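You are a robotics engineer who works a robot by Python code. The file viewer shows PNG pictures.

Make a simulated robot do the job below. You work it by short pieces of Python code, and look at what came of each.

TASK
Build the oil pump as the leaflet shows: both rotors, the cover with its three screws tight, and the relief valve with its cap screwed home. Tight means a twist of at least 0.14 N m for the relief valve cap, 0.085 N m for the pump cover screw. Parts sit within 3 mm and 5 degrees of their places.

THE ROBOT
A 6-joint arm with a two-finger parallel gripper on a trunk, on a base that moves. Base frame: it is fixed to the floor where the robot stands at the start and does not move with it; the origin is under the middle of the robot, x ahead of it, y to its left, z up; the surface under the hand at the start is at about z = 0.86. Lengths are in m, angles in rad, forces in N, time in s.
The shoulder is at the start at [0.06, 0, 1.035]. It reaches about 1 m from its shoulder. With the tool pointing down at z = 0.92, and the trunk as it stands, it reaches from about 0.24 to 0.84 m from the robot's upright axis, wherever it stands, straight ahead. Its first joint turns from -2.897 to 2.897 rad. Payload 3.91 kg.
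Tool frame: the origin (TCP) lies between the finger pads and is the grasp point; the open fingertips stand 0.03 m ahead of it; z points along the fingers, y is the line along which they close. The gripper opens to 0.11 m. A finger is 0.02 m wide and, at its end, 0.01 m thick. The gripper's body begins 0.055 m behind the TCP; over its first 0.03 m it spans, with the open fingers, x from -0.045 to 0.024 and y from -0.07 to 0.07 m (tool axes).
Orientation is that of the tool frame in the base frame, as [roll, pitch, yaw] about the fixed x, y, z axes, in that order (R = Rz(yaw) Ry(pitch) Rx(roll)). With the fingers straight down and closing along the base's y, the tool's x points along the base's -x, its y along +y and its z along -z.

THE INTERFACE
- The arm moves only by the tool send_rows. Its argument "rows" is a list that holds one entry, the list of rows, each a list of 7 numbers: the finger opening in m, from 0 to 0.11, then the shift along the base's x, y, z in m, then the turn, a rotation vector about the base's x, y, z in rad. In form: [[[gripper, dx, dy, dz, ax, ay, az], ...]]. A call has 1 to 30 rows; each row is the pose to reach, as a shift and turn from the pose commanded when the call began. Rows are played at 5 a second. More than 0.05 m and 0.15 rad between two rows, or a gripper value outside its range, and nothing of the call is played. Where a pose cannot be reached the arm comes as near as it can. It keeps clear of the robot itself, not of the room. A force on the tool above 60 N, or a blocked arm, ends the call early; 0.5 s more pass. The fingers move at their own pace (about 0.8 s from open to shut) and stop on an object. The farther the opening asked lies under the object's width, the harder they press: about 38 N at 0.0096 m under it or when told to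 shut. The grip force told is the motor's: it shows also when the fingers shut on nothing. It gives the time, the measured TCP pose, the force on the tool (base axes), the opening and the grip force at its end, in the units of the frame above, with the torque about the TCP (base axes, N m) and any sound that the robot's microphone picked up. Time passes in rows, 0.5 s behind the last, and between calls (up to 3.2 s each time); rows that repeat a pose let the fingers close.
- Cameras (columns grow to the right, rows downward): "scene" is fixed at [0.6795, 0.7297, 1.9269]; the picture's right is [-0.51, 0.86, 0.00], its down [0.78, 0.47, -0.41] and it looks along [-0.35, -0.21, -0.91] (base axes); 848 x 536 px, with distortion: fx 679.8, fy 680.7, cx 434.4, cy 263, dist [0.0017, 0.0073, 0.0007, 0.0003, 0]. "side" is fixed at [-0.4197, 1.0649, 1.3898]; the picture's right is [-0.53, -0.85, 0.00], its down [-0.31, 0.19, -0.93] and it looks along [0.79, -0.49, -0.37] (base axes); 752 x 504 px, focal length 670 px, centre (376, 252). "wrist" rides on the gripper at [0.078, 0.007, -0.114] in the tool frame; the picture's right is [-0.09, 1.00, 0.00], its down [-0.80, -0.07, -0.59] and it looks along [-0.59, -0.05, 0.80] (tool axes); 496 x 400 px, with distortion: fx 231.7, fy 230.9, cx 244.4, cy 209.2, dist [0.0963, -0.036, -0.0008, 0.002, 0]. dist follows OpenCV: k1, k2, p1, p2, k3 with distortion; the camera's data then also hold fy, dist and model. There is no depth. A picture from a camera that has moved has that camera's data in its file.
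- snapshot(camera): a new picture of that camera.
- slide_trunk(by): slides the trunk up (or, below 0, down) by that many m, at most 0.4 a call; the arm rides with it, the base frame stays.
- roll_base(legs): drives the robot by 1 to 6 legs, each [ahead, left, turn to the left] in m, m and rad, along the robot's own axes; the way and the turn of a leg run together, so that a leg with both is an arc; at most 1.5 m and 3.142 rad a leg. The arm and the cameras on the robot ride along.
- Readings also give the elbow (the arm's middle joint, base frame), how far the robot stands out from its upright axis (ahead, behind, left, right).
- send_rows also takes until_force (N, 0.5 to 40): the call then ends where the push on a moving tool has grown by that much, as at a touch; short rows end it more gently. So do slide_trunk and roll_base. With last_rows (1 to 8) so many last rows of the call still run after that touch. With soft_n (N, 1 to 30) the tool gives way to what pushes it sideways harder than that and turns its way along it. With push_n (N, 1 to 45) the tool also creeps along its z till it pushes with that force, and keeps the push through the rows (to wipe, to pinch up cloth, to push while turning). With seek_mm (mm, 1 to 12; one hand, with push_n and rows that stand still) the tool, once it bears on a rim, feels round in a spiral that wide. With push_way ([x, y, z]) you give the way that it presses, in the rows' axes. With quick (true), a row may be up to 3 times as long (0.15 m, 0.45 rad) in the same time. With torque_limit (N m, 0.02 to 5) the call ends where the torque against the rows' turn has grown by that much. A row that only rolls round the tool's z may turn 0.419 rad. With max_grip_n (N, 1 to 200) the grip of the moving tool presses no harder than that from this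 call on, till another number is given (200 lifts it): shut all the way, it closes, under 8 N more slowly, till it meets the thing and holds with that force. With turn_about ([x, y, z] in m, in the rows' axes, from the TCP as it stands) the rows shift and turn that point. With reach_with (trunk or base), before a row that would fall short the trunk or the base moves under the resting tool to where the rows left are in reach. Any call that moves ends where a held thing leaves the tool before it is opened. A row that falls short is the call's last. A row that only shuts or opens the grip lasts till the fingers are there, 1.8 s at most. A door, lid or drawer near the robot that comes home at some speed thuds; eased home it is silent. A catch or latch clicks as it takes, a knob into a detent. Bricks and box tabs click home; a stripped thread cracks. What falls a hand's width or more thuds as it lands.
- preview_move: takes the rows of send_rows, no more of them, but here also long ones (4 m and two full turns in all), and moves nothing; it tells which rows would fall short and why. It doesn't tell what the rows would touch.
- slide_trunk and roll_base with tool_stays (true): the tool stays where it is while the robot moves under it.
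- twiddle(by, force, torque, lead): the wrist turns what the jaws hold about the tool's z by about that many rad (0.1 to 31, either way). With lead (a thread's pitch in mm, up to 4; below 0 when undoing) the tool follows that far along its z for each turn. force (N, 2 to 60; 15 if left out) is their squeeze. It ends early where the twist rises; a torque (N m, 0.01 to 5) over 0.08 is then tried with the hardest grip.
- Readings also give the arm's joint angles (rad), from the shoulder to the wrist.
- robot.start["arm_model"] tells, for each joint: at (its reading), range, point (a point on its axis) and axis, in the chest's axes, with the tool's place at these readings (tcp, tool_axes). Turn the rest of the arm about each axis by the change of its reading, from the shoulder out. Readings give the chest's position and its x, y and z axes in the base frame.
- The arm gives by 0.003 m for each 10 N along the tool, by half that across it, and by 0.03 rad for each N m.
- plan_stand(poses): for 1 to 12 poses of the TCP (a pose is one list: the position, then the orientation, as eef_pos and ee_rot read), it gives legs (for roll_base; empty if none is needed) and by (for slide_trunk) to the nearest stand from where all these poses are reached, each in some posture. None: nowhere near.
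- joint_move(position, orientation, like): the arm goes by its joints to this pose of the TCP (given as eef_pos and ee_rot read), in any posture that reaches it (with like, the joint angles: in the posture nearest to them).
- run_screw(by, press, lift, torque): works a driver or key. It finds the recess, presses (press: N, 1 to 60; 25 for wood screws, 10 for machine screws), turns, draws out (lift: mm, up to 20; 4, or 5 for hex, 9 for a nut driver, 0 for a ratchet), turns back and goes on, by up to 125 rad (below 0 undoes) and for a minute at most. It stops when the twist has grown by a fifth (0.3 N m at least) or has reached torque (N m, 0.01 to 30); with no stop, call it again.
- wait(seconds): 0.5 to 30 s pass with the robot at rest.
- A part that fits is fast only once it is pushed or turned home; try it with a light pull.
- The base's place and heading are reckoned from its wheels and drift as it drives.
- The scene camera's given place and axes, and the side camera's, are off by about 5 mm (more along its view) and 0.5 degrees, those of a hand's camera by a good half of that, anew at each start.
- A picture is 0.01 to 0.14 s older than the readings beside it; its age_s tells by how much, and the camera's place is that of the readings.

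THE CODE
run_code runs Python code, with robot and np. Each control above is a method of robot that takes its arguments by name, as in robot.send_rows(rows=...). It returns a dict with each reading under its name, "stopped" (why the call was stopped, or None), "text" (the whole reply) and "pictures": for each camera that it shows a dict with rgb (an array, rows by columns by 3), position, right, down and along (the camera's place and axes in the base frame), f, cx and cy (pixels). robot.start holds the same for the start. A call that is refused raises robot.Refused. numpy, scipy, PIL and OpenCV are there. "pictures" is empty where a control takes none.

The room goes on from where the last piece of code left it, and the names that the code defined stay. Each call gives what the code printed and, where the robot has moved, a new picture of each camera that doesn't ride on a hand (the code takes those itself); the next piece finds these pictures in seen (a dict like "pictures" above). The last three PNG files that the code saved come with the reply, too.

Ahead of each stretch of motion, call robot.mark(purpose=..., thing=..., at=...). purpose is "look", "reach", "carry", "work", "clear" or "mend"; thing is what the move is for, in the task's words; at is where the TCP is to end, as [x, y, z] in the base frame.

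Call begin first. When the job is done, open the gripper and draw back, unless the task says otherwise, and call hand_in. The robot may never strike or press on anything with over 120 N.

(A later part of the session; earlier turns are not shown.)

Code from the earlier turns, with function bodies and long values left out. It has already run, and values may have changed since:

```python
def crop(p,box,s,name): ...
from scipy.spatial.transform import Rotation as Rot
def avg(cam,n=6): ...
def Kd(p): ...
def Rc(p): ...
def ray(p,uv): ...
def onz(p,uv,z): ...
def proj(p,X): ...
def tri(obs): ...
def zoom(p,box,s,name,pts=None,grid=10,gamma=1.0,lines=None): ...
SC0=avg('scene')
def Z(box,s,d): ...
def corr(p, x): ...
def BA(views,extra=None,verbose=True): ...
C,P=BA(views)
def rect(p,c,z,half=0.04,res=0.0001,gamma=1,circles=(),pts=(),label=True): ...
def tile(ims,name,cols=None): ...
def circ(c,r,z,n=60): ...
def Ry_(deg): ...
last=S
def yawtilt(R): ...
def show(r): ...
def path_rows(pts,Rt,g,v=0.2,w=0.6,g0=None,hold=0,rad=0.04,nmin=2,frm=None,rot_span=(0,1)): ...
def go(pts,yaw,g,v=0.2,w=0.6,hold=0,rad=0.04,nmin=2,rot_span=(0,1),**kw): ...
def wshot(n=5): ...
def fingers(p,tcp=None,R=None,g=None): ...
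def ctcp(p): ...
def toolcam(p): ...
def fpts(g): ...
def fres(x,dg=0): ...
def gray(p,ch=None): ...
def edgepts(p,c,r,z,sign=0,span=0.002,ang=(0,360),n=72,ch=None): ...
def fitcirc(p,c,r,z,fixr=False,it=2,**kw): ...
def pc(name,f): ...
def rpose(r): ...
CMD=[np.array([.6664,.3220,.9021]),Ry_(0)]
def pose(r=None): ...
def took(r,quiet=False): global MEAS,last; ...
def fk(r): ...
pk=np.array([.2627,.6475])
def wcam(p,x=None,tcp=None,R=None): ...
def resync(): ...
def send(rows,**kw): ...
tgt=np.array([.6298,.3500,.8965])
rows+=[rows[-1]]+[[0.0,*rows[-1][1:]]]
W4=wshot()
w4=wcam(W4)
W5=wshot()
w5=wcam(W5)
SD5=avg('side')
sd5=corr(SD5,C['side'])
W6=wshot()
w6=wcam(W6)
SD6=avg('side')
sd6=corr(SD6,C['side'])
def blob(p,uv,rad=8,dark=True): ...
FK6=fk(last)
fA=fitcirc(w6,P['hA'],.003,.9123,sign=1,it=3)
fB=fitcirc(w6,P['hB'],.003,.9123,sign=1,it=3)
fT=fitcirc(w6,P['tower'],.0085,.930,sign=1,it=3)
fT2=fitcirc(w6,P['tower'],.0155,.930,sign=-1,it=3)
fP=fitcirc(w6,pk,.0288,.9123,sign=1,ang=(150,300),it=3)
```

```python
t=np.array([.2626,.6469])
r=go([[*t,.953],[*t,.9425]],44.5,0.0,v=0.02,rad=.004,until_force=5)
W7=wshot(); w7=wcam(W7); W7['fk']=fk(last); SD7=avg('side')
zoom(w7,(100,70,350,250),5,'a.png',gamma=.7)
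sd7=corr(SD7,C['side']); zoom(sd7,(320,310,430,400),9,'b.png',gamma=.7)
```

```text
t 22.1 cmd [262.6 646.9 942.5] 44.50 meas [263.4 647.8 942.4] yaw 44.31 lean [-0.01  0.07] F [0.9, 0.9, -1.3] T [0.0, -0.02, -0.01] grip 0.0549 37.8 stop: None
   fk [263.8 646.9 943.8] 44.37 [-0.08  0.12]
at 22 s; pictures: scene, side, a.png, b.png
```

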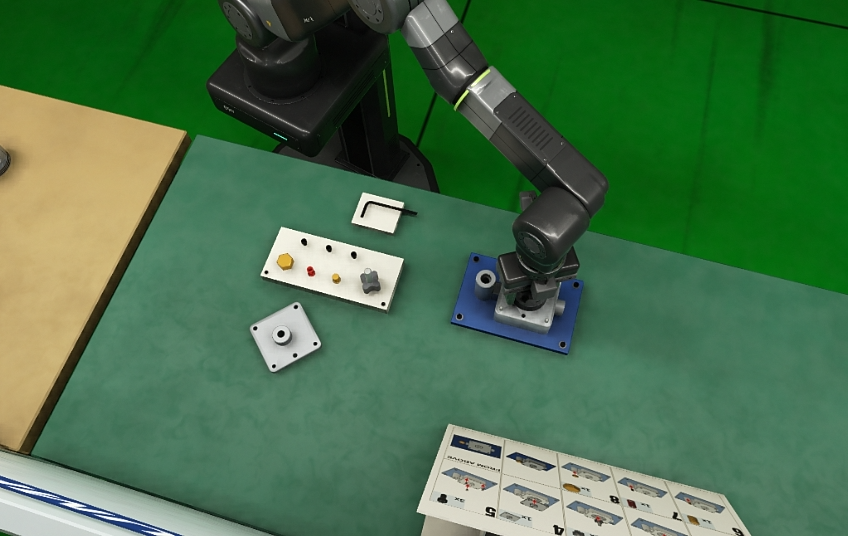

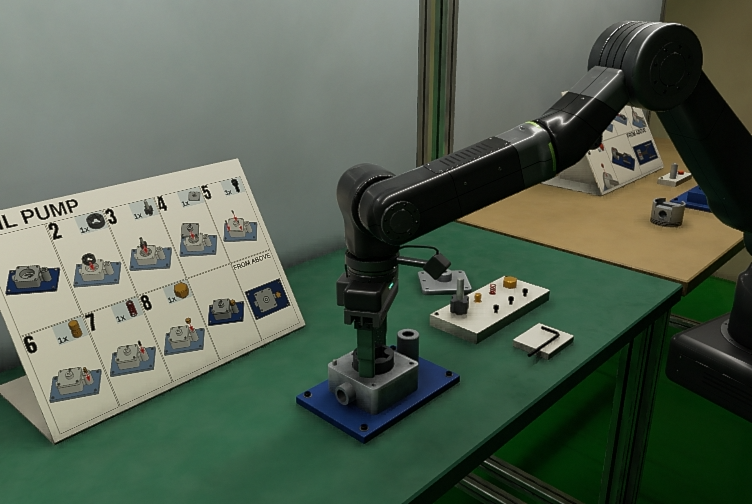

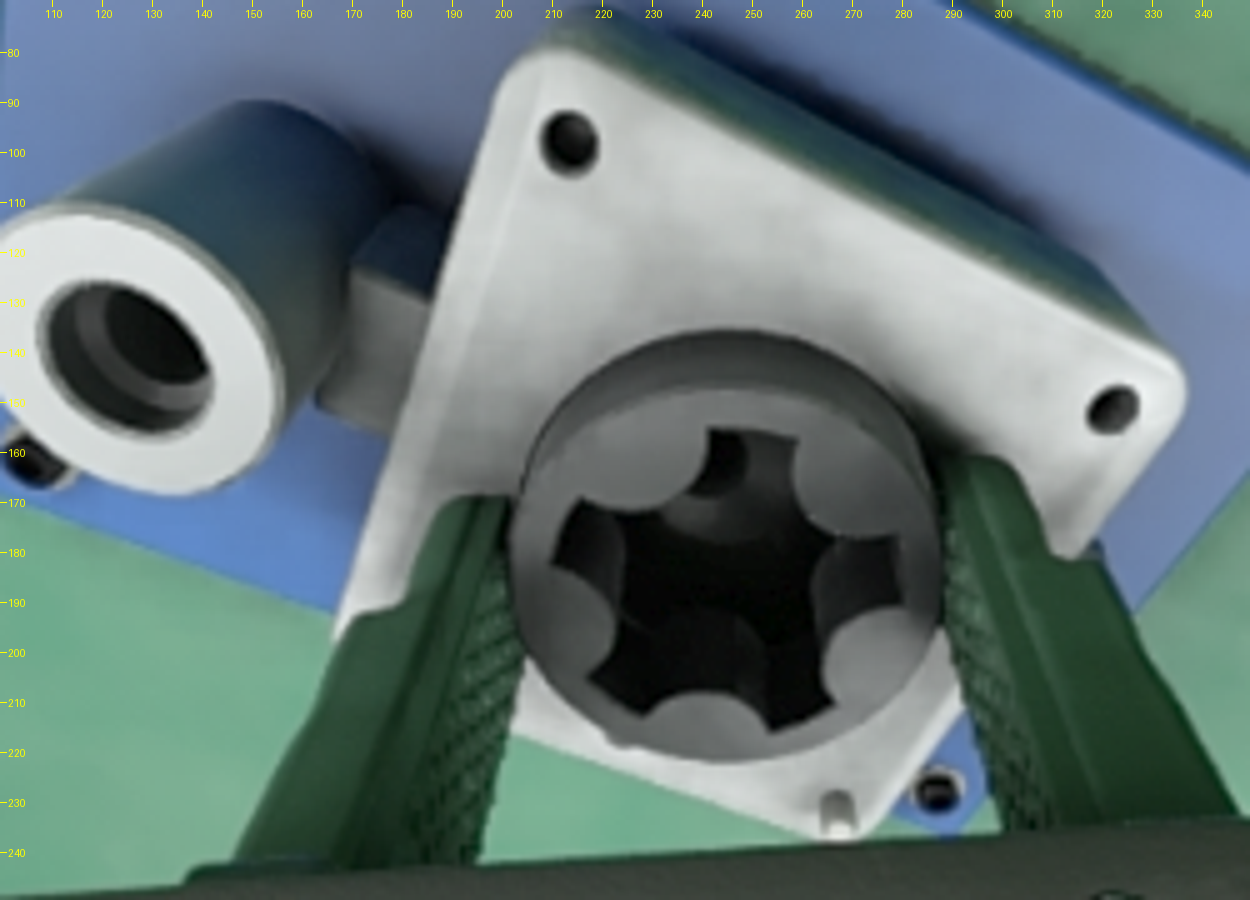

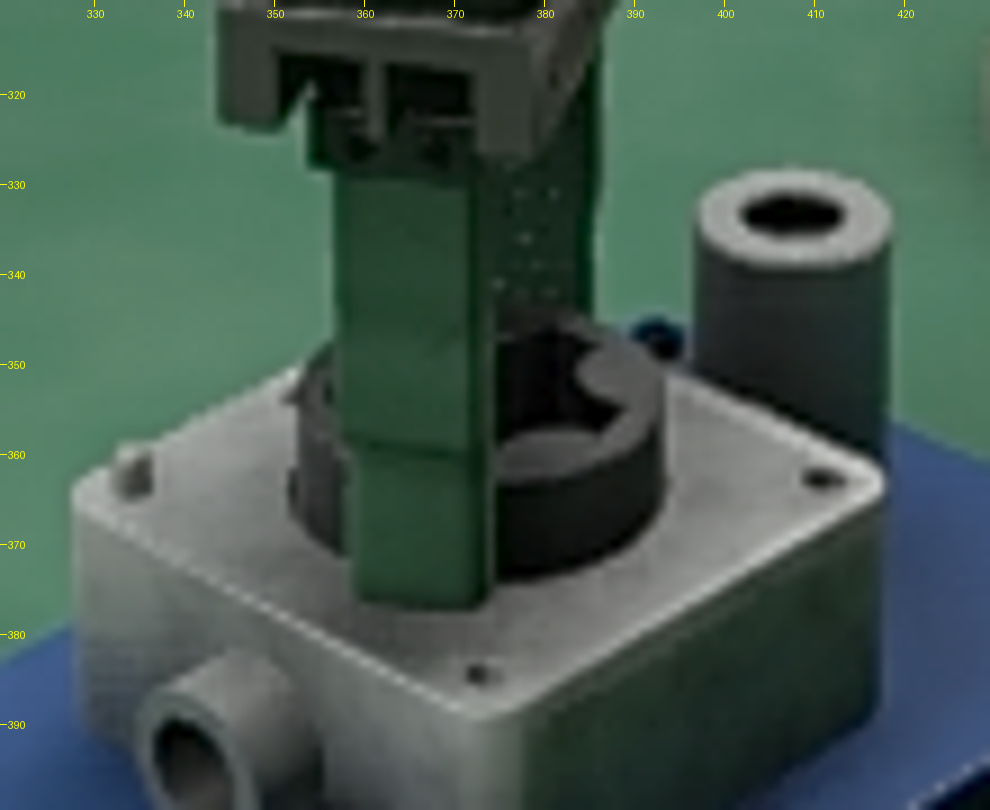

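```python
robot.mark(purpose='clear',thing='outer rotor',at=[*t,0.942])
r=send([[0.064,0,0,-.0005,0,0,0]])
W8=wshot(); w8=wcam(W8); W8['fk']=fk(last); SD8=avg('side')
zoom(w8,(100,70,350,250),5,'a.png',gamma=.7)
sd8=corr(SD8,C['side']); zoom(sd8,(320,310,430,400),9,'b.png',gamma=.7)
```

```text
t 23.1 cmd [262.6 646.9 942. ] 44.50 meas [262.3 647.  941.7] yaw 44.30 lean [0.09 0.03] F [0.9, 0.6, 1.6] T [-0.03, 0.01, 0.01] grip 0.0641 0.0 stop: None
   fk [262.7 646.4 943.6] 44.41 [0.04 0.13]
at 23 s; pictures: scene, side, a.png, b.png
```

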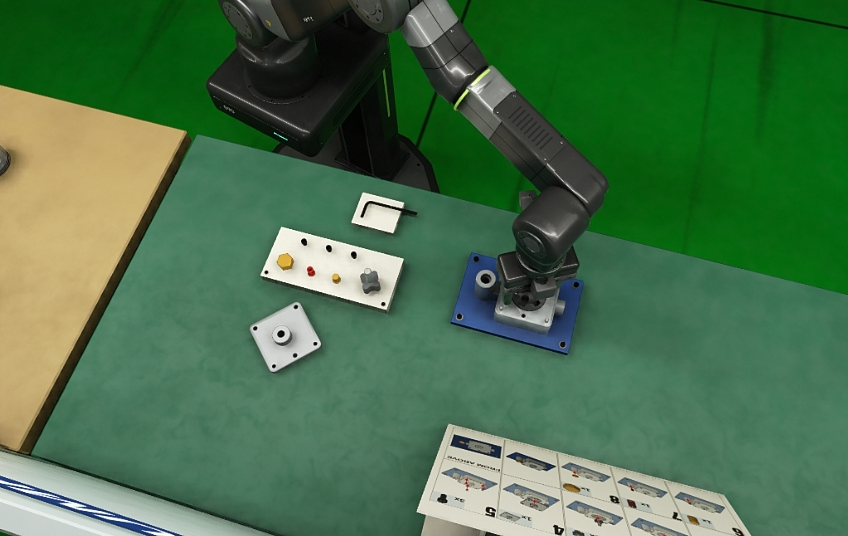

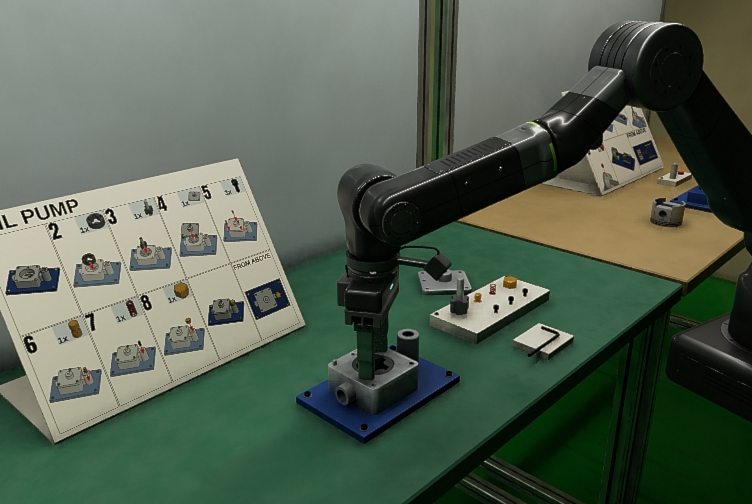

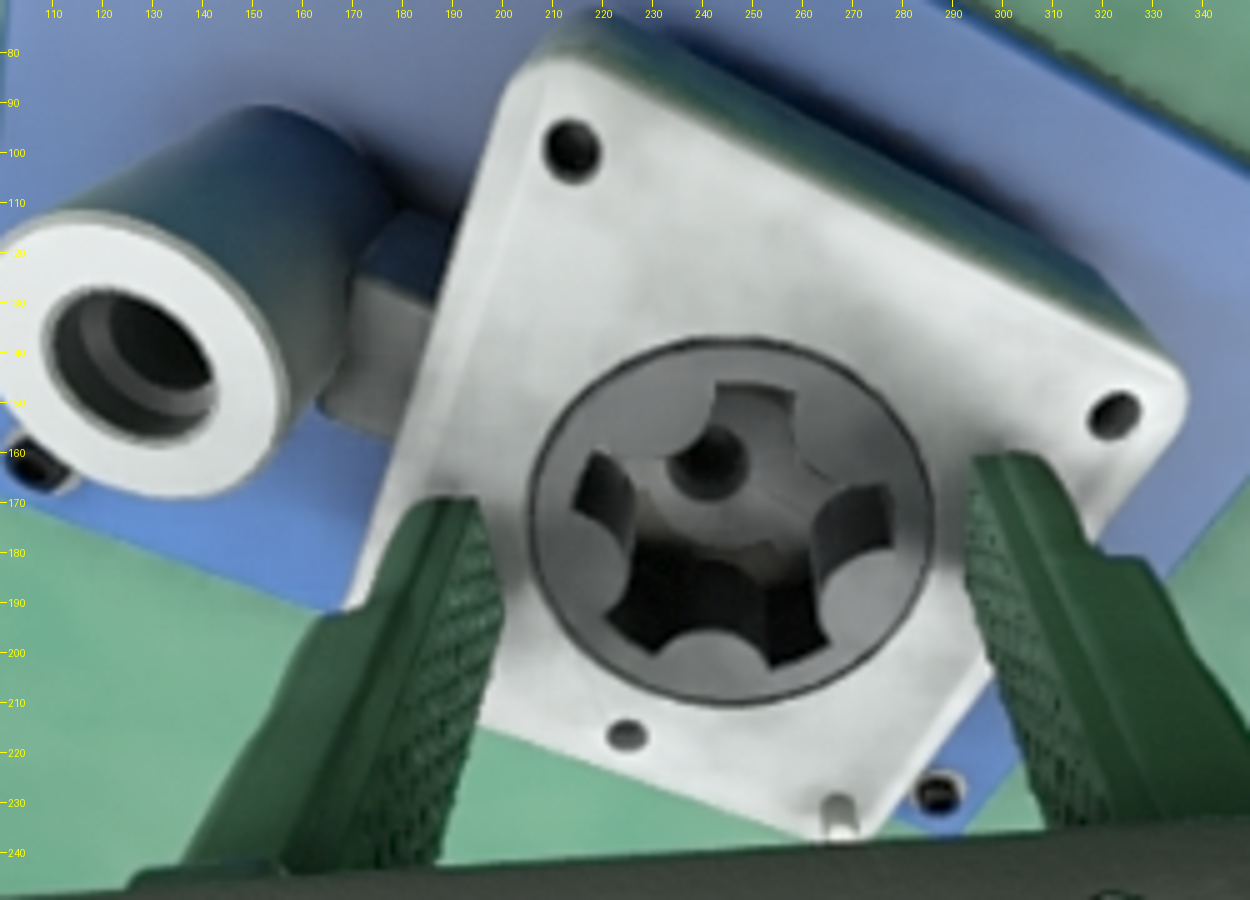

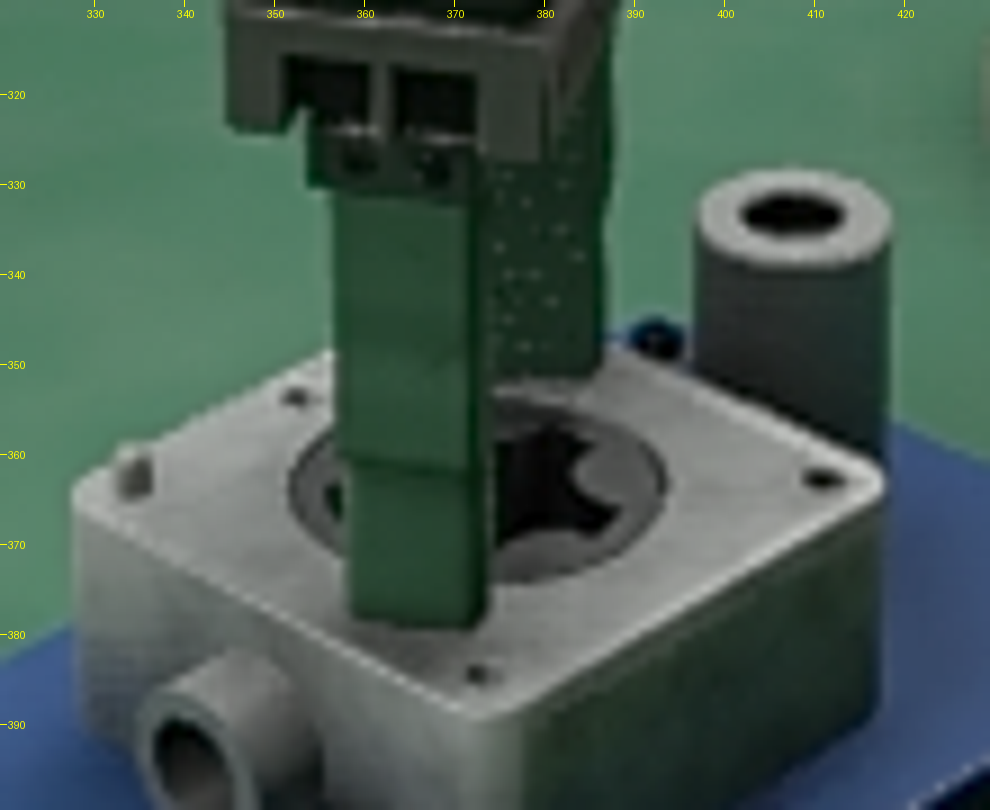

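```python
def wshot(n=5):
    p=avg('wrist',n); p['cmd']=pose(); p['tcp'],p['R']=p['fk']=fk(last); p['g']=last['grip_width']; return p
for W in (W6,W7,W8): W['cmd']=(W['tcp'],W['R']); W['tcp'],W['R']=W['fk']
ZH=.9123
for W in (W6,W7,W8):
    w=wcam(W); print('---')
    F=dict(hA=fitcirc(w,P['hA'],.0032,ZH,sign=1,it=3),hB=fitcirc(w,P['hB'],.0032,ZH,sign=1,it=3),tower=fitcirc(w,P['tower'],.0087,.930,sign=1,it=3))
    if W is W8:
        F['hC']=fitcirc(w,P['hC'],.0032,ZH,sign=1,it=3); F['pocket']=fitcirc(w,pk,.0288,ZH,sign=1,it=3,span=.001)
        F['bore']=fitcirc(w,P['bore'],.0062,.892,sign=1,it=3,span=.0015)
    for k in F: pc(k,F[k])
    print('AB',np.linalg.norm(F['hA'][0]-F['hB'][0]),np.degrees(np.arctan2(*(F['hB'][0]-F['hA'][0])[[1,0]])))
w8=wcam(W8)
cor=Z((100,70),5,dict(a=(717,383),b=(795,393),c=(888,485),d=(894,547),e=(830,644),f=(771,670),g=(654,657),h=(607,619),i=(573,509),j=(597,450)))
X=np.array([onz(w8,v,ZH-.0003) for v in cor.values()]); c=X.mean(0); d=X-c
print(c,np.linalg.norm(d,axis=1)); a=np.arctan2(d[:,1],d[:,0]); print('gap angle',np.degrees(np.angle(np.exp(5j*a).mean())/5), np.degrees((a[::2]+a[1::2])/2))
tile([rect(w8,pk,ZH,.055,res=.00015,circles=[(*F[k][0][:2],F[k][1]) for k in('hA','hB','hC','pocket')],gamma=.7),rect(w8,pk,.892,.03,circles=[(*F['bore'][0][:2],F['bore'][1])],gamma=.5)],'a.png')
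```

```text
---
hA [237.23 602.09 912.3 ] r 3.30 res 0.05 72
hB [218.67 673.71 912.3 ] r 3.25 res 0.01 72
tower [281.94 577.32 930.  ] r 8.81 res 0.05 72
AB 0.0739816352105201 104.53116245433506
---
hA [236.9  601.82 912.3 ] r 3.38 res 0.05 72
hB [218.25 673.85 912.3 ] r 3.33 res 0.05 72
tower [281.97 576.82 930.  ] r 8.89 res 0.06 72
AB 0.07440187203242198 104.5134132762563
---
hA [236.34 602.04 912.3 ] r 3.33 res 0.00 72
hB [217.62 674.03 912.3 ] r 3.31 res 0.05 72
tower [281.28 577.06 930.  ] r 8.83 res 0.10 72
hC [300.1  657.08 912.3 ] r 3.24 res 0.05 72
pocket [263.11 647.45 912.3 ] r 29.01 res 0.15 72
bore [263.41 643.49 892.  ] r 6.35 res 0.04 62
AB 0.07438532896194949 104.57347480716052
[0.26291121 0.64777104 0.912     ] [0.02310576 0.02307009 0.02273068 0.02268849 0.02260789 0.02277962
 0.02282089 0.02238874 0.02253259 0.02274788]
gap angle -4.024367099808659 [-147.9068321   139.78261667   67.2881664    -3.5112889   -75.81997943]
at 23 s; pictures: a.png
```

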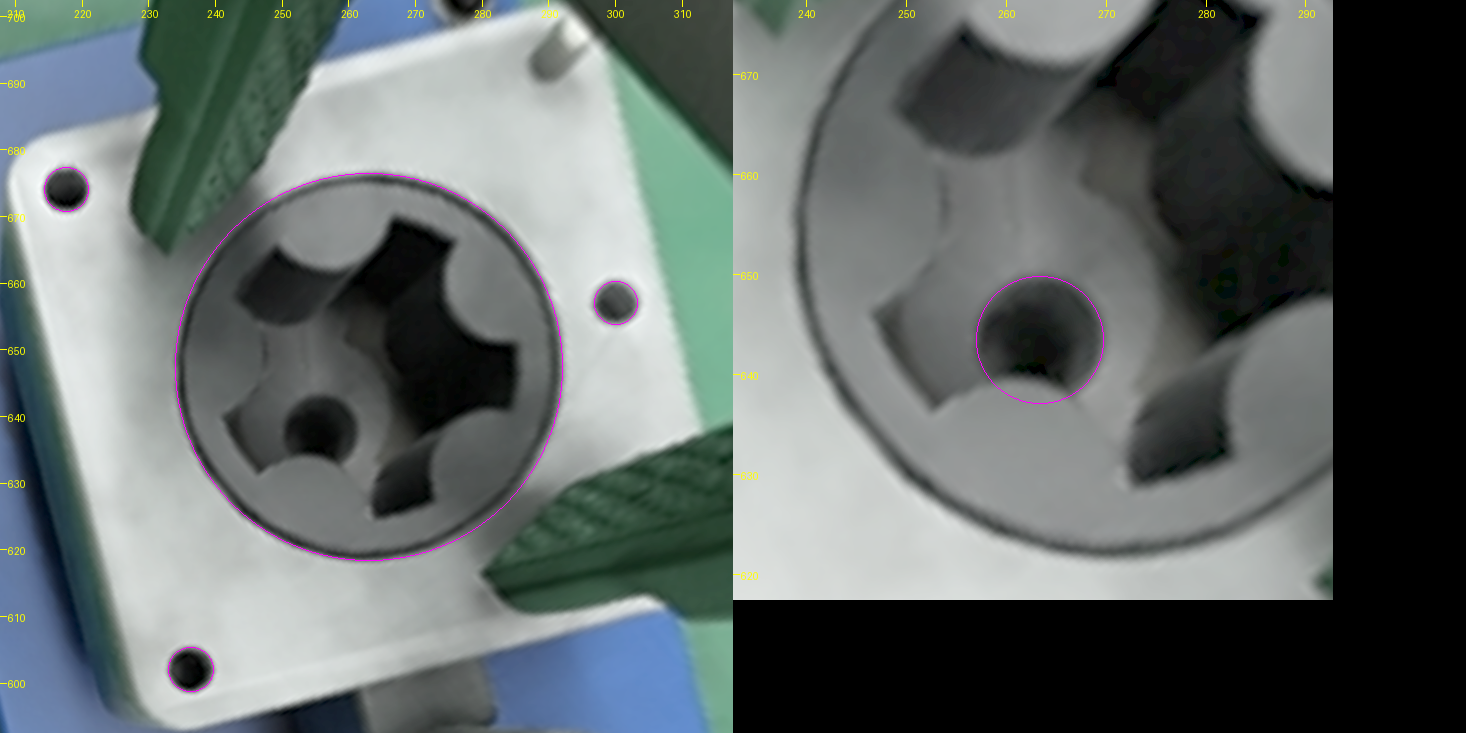

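```python
sh=P['shaft'][:2]
robot.mark(purpose='reach',thing='inner rotor',at=[*sh,0.945])
rows=path_rows([[*t,1.0],[.35,.455,1.01],[*sh,1.005],[*sh,.985]],Ry_(14.5),0.03,v=0.2,rad=.035)
for q in rows[:3]: q[0]=0.064
r=send(rows)
W9=wshot(); w9=wcam(W9); SD9=avg('side'); SC9=avg('scene')
zoom(w9,(0,0,496,260),3,'a.png',gamma=1,grid=20,pts=proj(w9,[P[k] for k in P if k[0] in'TKbs' or k in('cap','plunger')]))
zoom(w9,(200,120,290,200),12,'b.png',gamma=.8,lines=[proj(w9,circ(sh,rr,z)) for rr,z in((.0058,.9435),(.0175,.905),(.0175,.885))])
```

```text
t 25.7 cmd [370.2 411.7 985. ] 14.50 meas [370.7 411.7 984.5] yaw 14.52 lean [0.03 0.32] F [0.3, 0.0, -0.6] T [0.01, -0.02, 0.03] grip 0.0299 0.1 stop: None
   fk [370.7 410.5 985.1] 14.64 [0.   0.32]
at 26 s; pictures: scene, side, a.png, b.png
```

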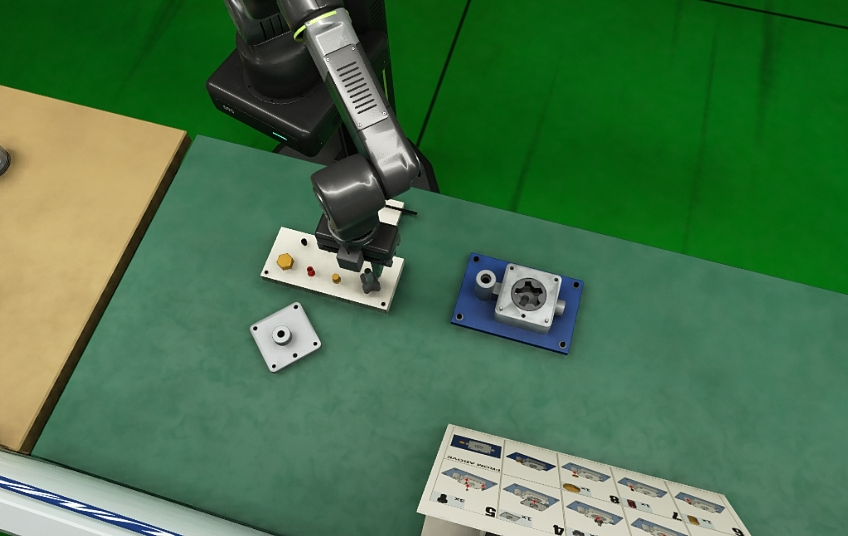

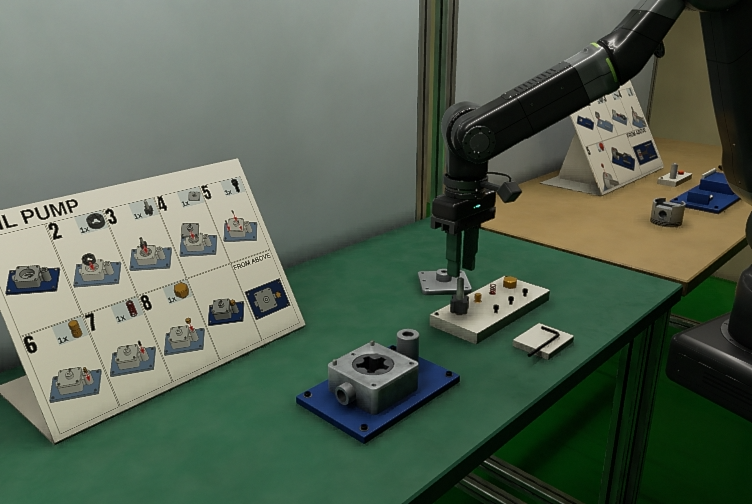

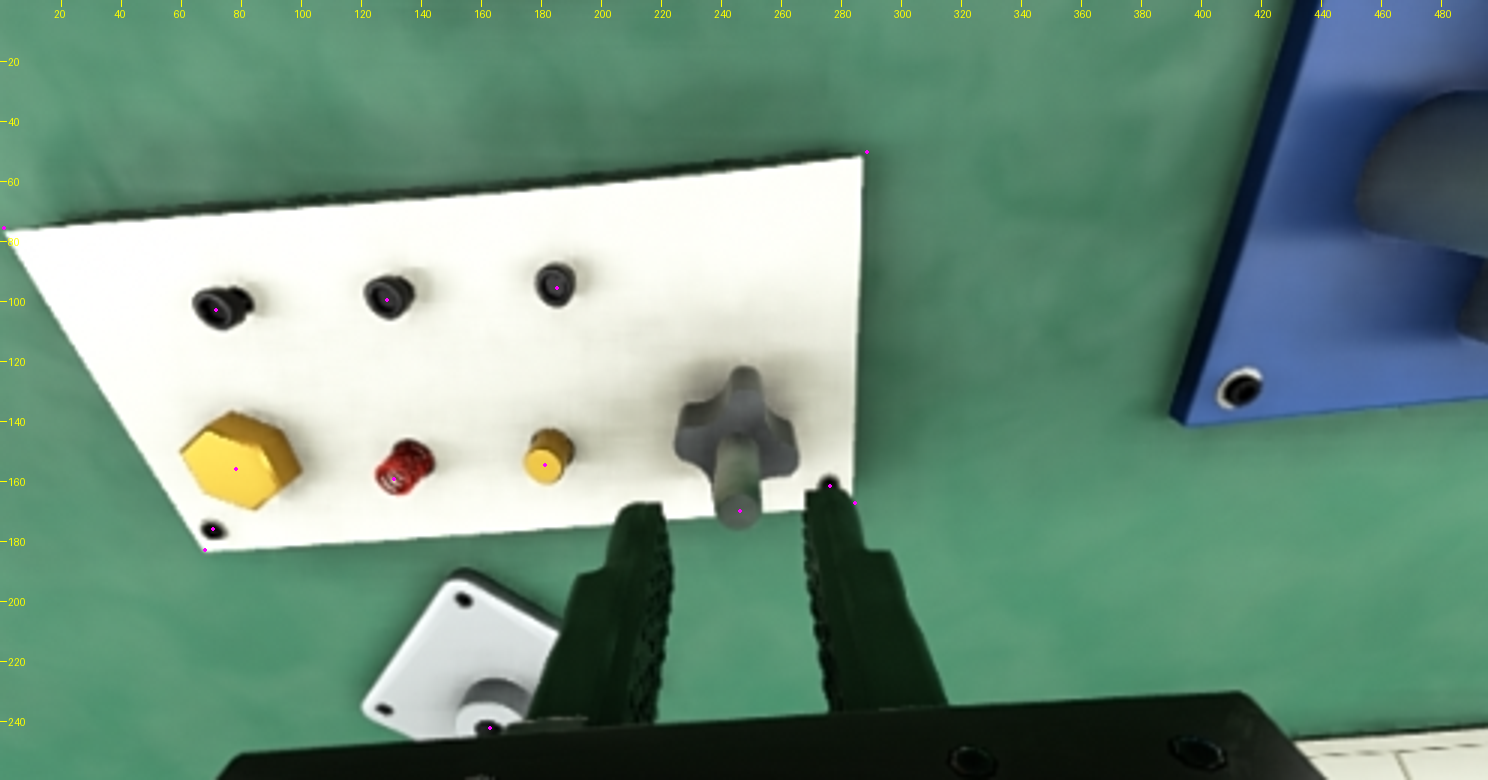

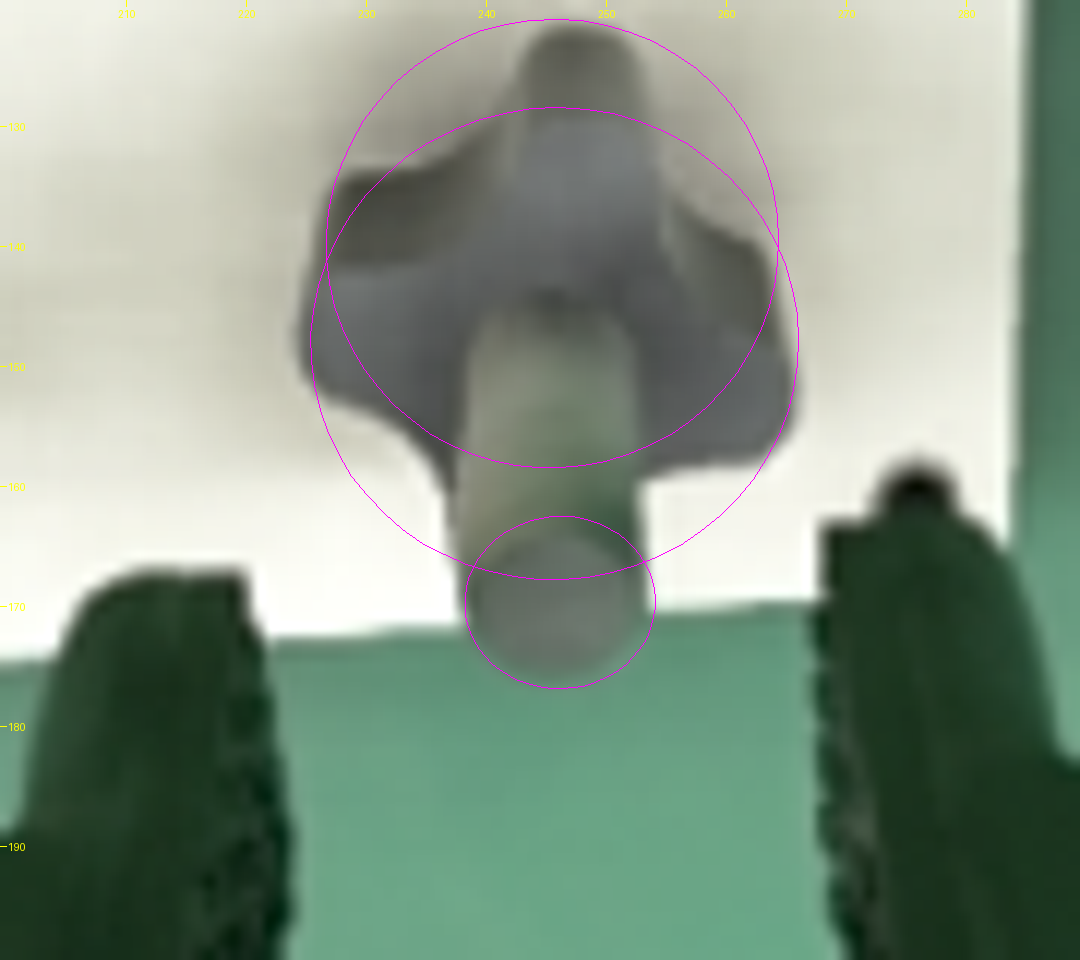

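```python
rows=path_rows([CMD[0]+[-.0004,.0007,-.044]],Rot.from_euler('x',-0.15,degrees=True).as_matrix()@Ry_(14.5),0.024,v=0.08)
rows+=[rows[-1],[0.0,*rows[-1][1:]]]
r=send(rows); CMD[1]=Ry_(14.5)
W10=wshot(); w10=wcam(W10); SD10=avg('side')
zoom(w10,(0,60,330,250),4.5,'a.png',gamma=.8,grid=20,pts=proj(w10,[P[k] for k in P if k[0] in'TKbs' or k in('cap','plunger')]))
tile([rect(w,sh,.905,.025,circles=[(*w10['tcp'][:2],.006),(*w10['tcp'][:2],.0178)],gamma=.6) for w in(w9,w10,corr(SC0,C['scene']))],'b.png')
sd10=corr(SD10,C['side']); zoom(sd10,(425,240,535,335),9,'c.png',gamma=.6)
```

```text
t 27.6 cmd [369.8 412.4 941. ] 14.50 meas [369.5 412.  941.9] yaw 14.53 lean [ 0.17 -0.06] F [-0.5, 0.2, 1.0] T [0.04, -0.05, -0.01] grip 0.0113 38.2 stop: None
   > mean force: [-0.2, 0.22, 0.55]
   fk [370.6 411.6 942.6] 14.56 [0.16 0.1 ]
at 28 s; pictures: scene, side, a.png, b.png, c.png
```

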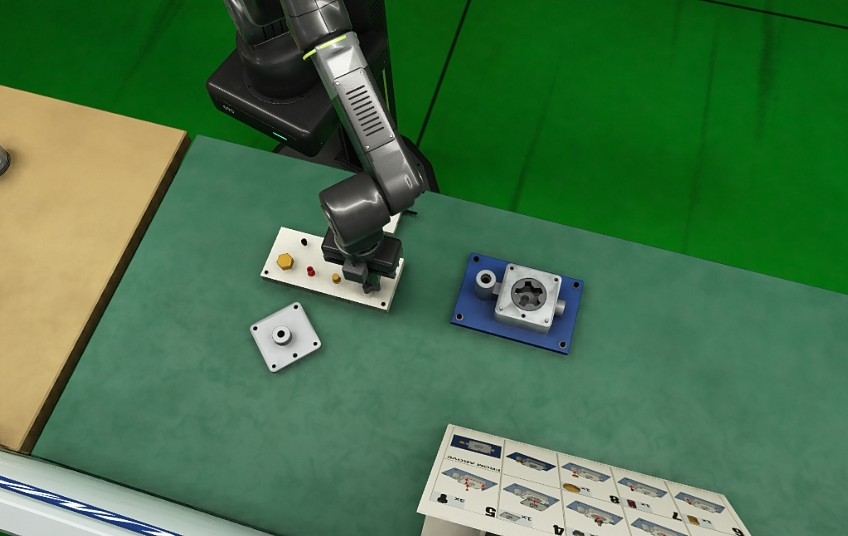

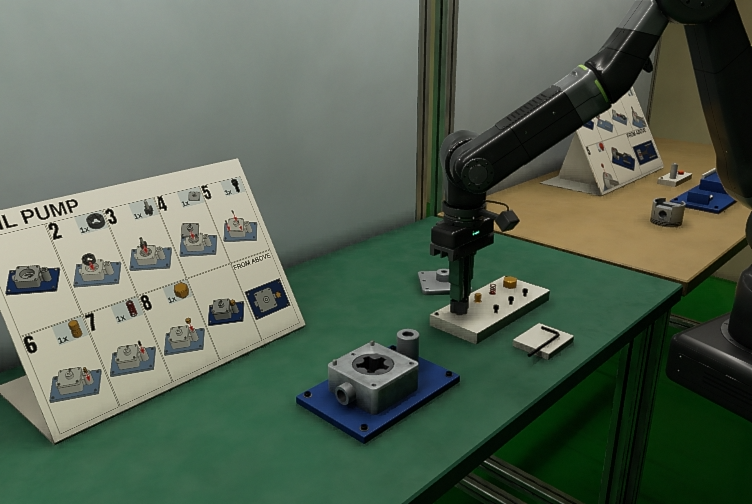

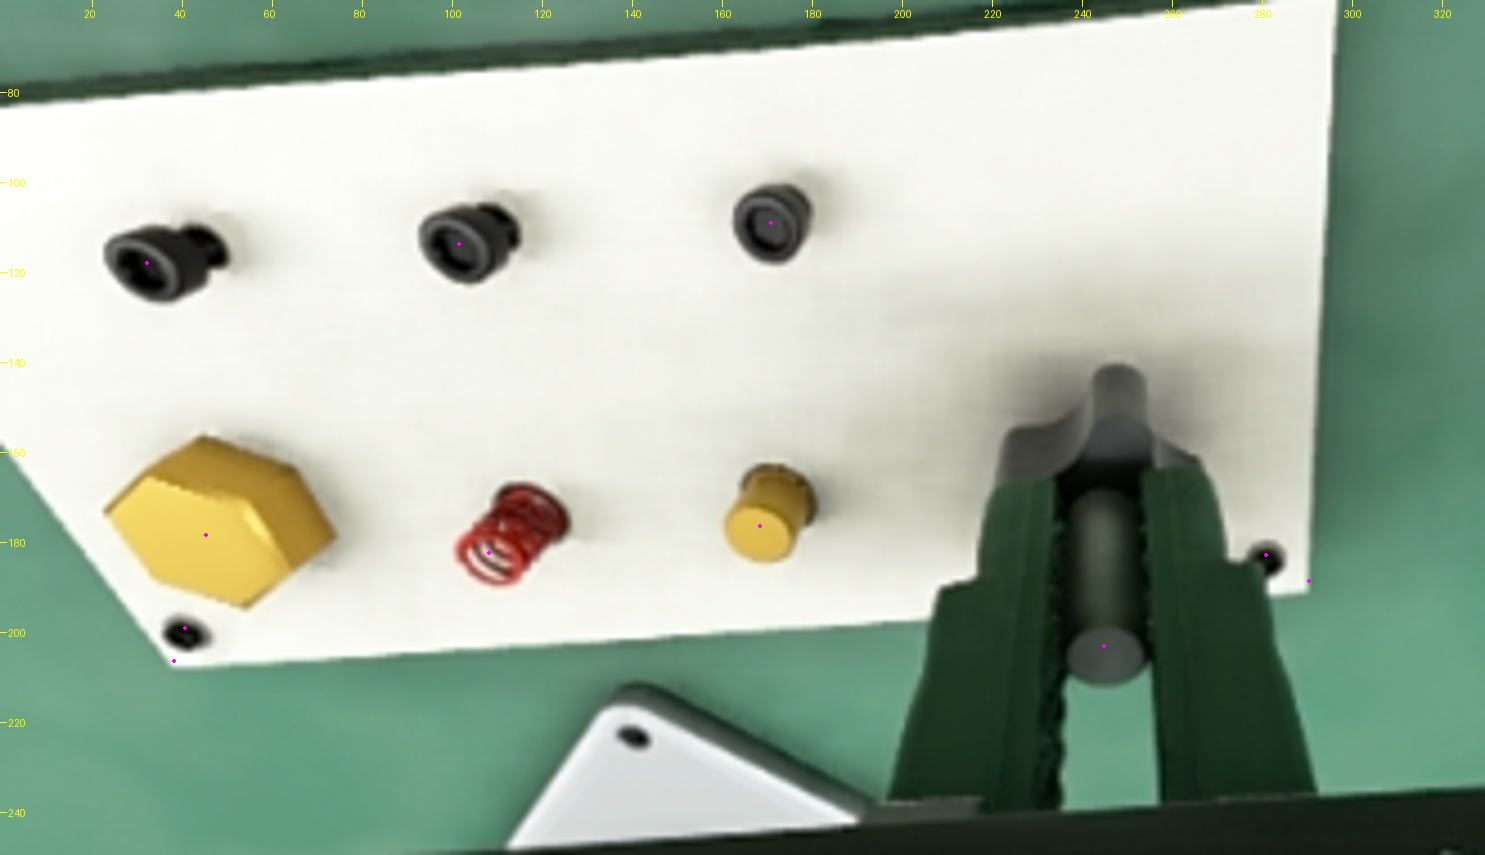

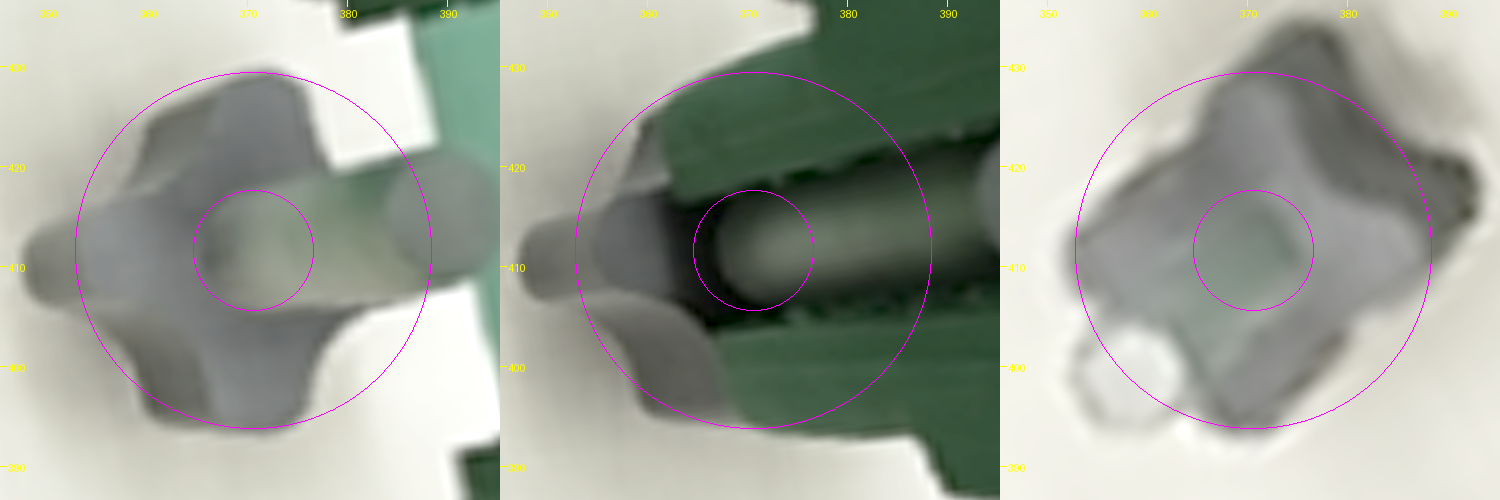

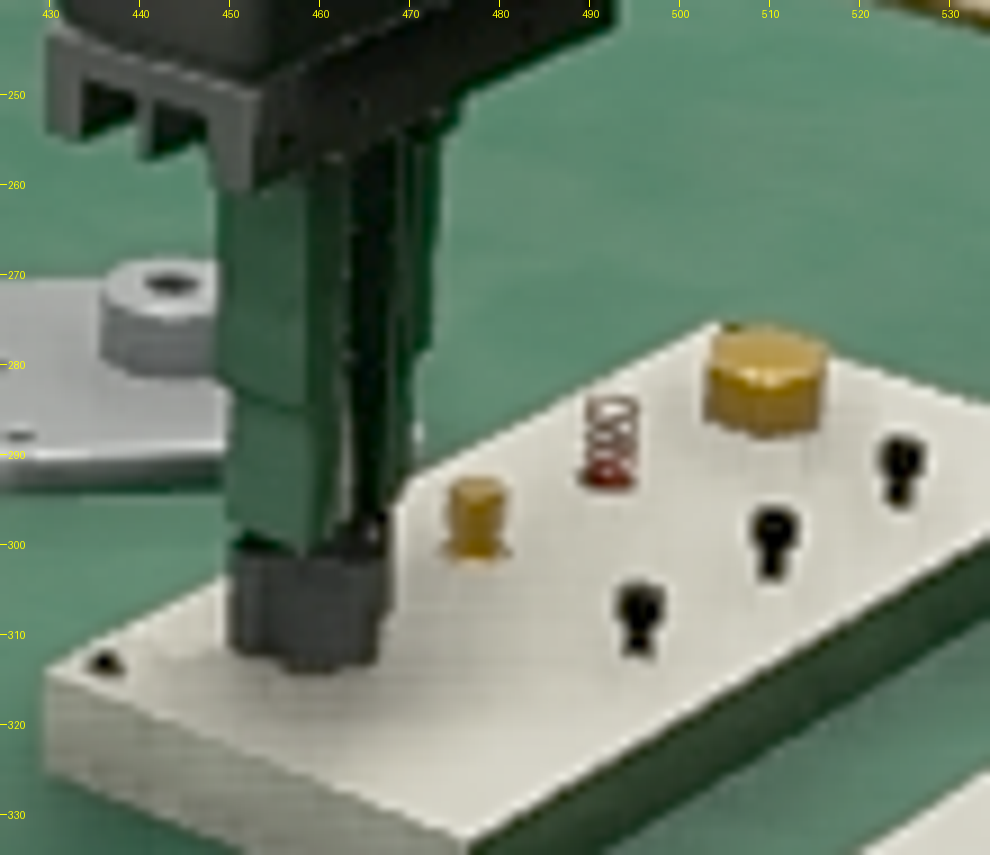

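```python
HO=np.array([.2630,.6474]); HA=np.radians(14.55)
def H(v,u,z=ZH): return np.r_[HO+np.array([[np.cos(HA),-np.sin(HA)],[np.sin(HA),np.cos(HA)]])@np.array([v,u])/1000,z]
bore=H(0,-3.5)[:2]; print(bore)
p=CMD[0].copy()
robot.mark(purpose='carry',thing='inner rotor',at=[*bore,0.949])
r=go([[p[0],p[1],1.025],[*bore,1.035],[*bore,.998]],30,0.0,v=0.13,rad=.04,rot_span=(.12,.95))
W11=wshot(); w11=wcam(W11); SD11=avg('side'); SC11=avg('scene'); sd11=corr(SD11,C['side'])
T=w11['tcp']
zoom(w11,(170,80,340,220),8,'a.png',gamma=.7,pts=proj(w11,[H(-37,-37),H(-37,37),H(38,0)]))
zoom(sd11,(320,290,430,400),9,'b.png',gamma=.6,lines=[proj(sd11,[[*bore,.89],[*bore,1.0]])],pts=proj(sd11,[[*bore,z] for z in np.arange(.90,.99,.01)]))
tile([rect(w11,bore,z,.03,circles=[(*T[:2],.006),(*T[:2],.0178)],gamma=.6) for z in(ZH,T[2]-.0576)],'c.png')
```

```text
[0.26387929 0.64401225]
t 31.8 cmd [263.9 644.  998. ] 30.00 meas [263.8 644.5 998. ] yaw 29.94 lean [0.12 0.32] F [-0.1, -0.2, -1.0] T [-0.02, -0.01, 0.0] grip 0.0112 38.0 stop: None
   fk [263.8 643.1 998.7] 29.99 [0.18 0.26]
at 32 s; pictures: scene, side, a.png, b.png, c.png
```

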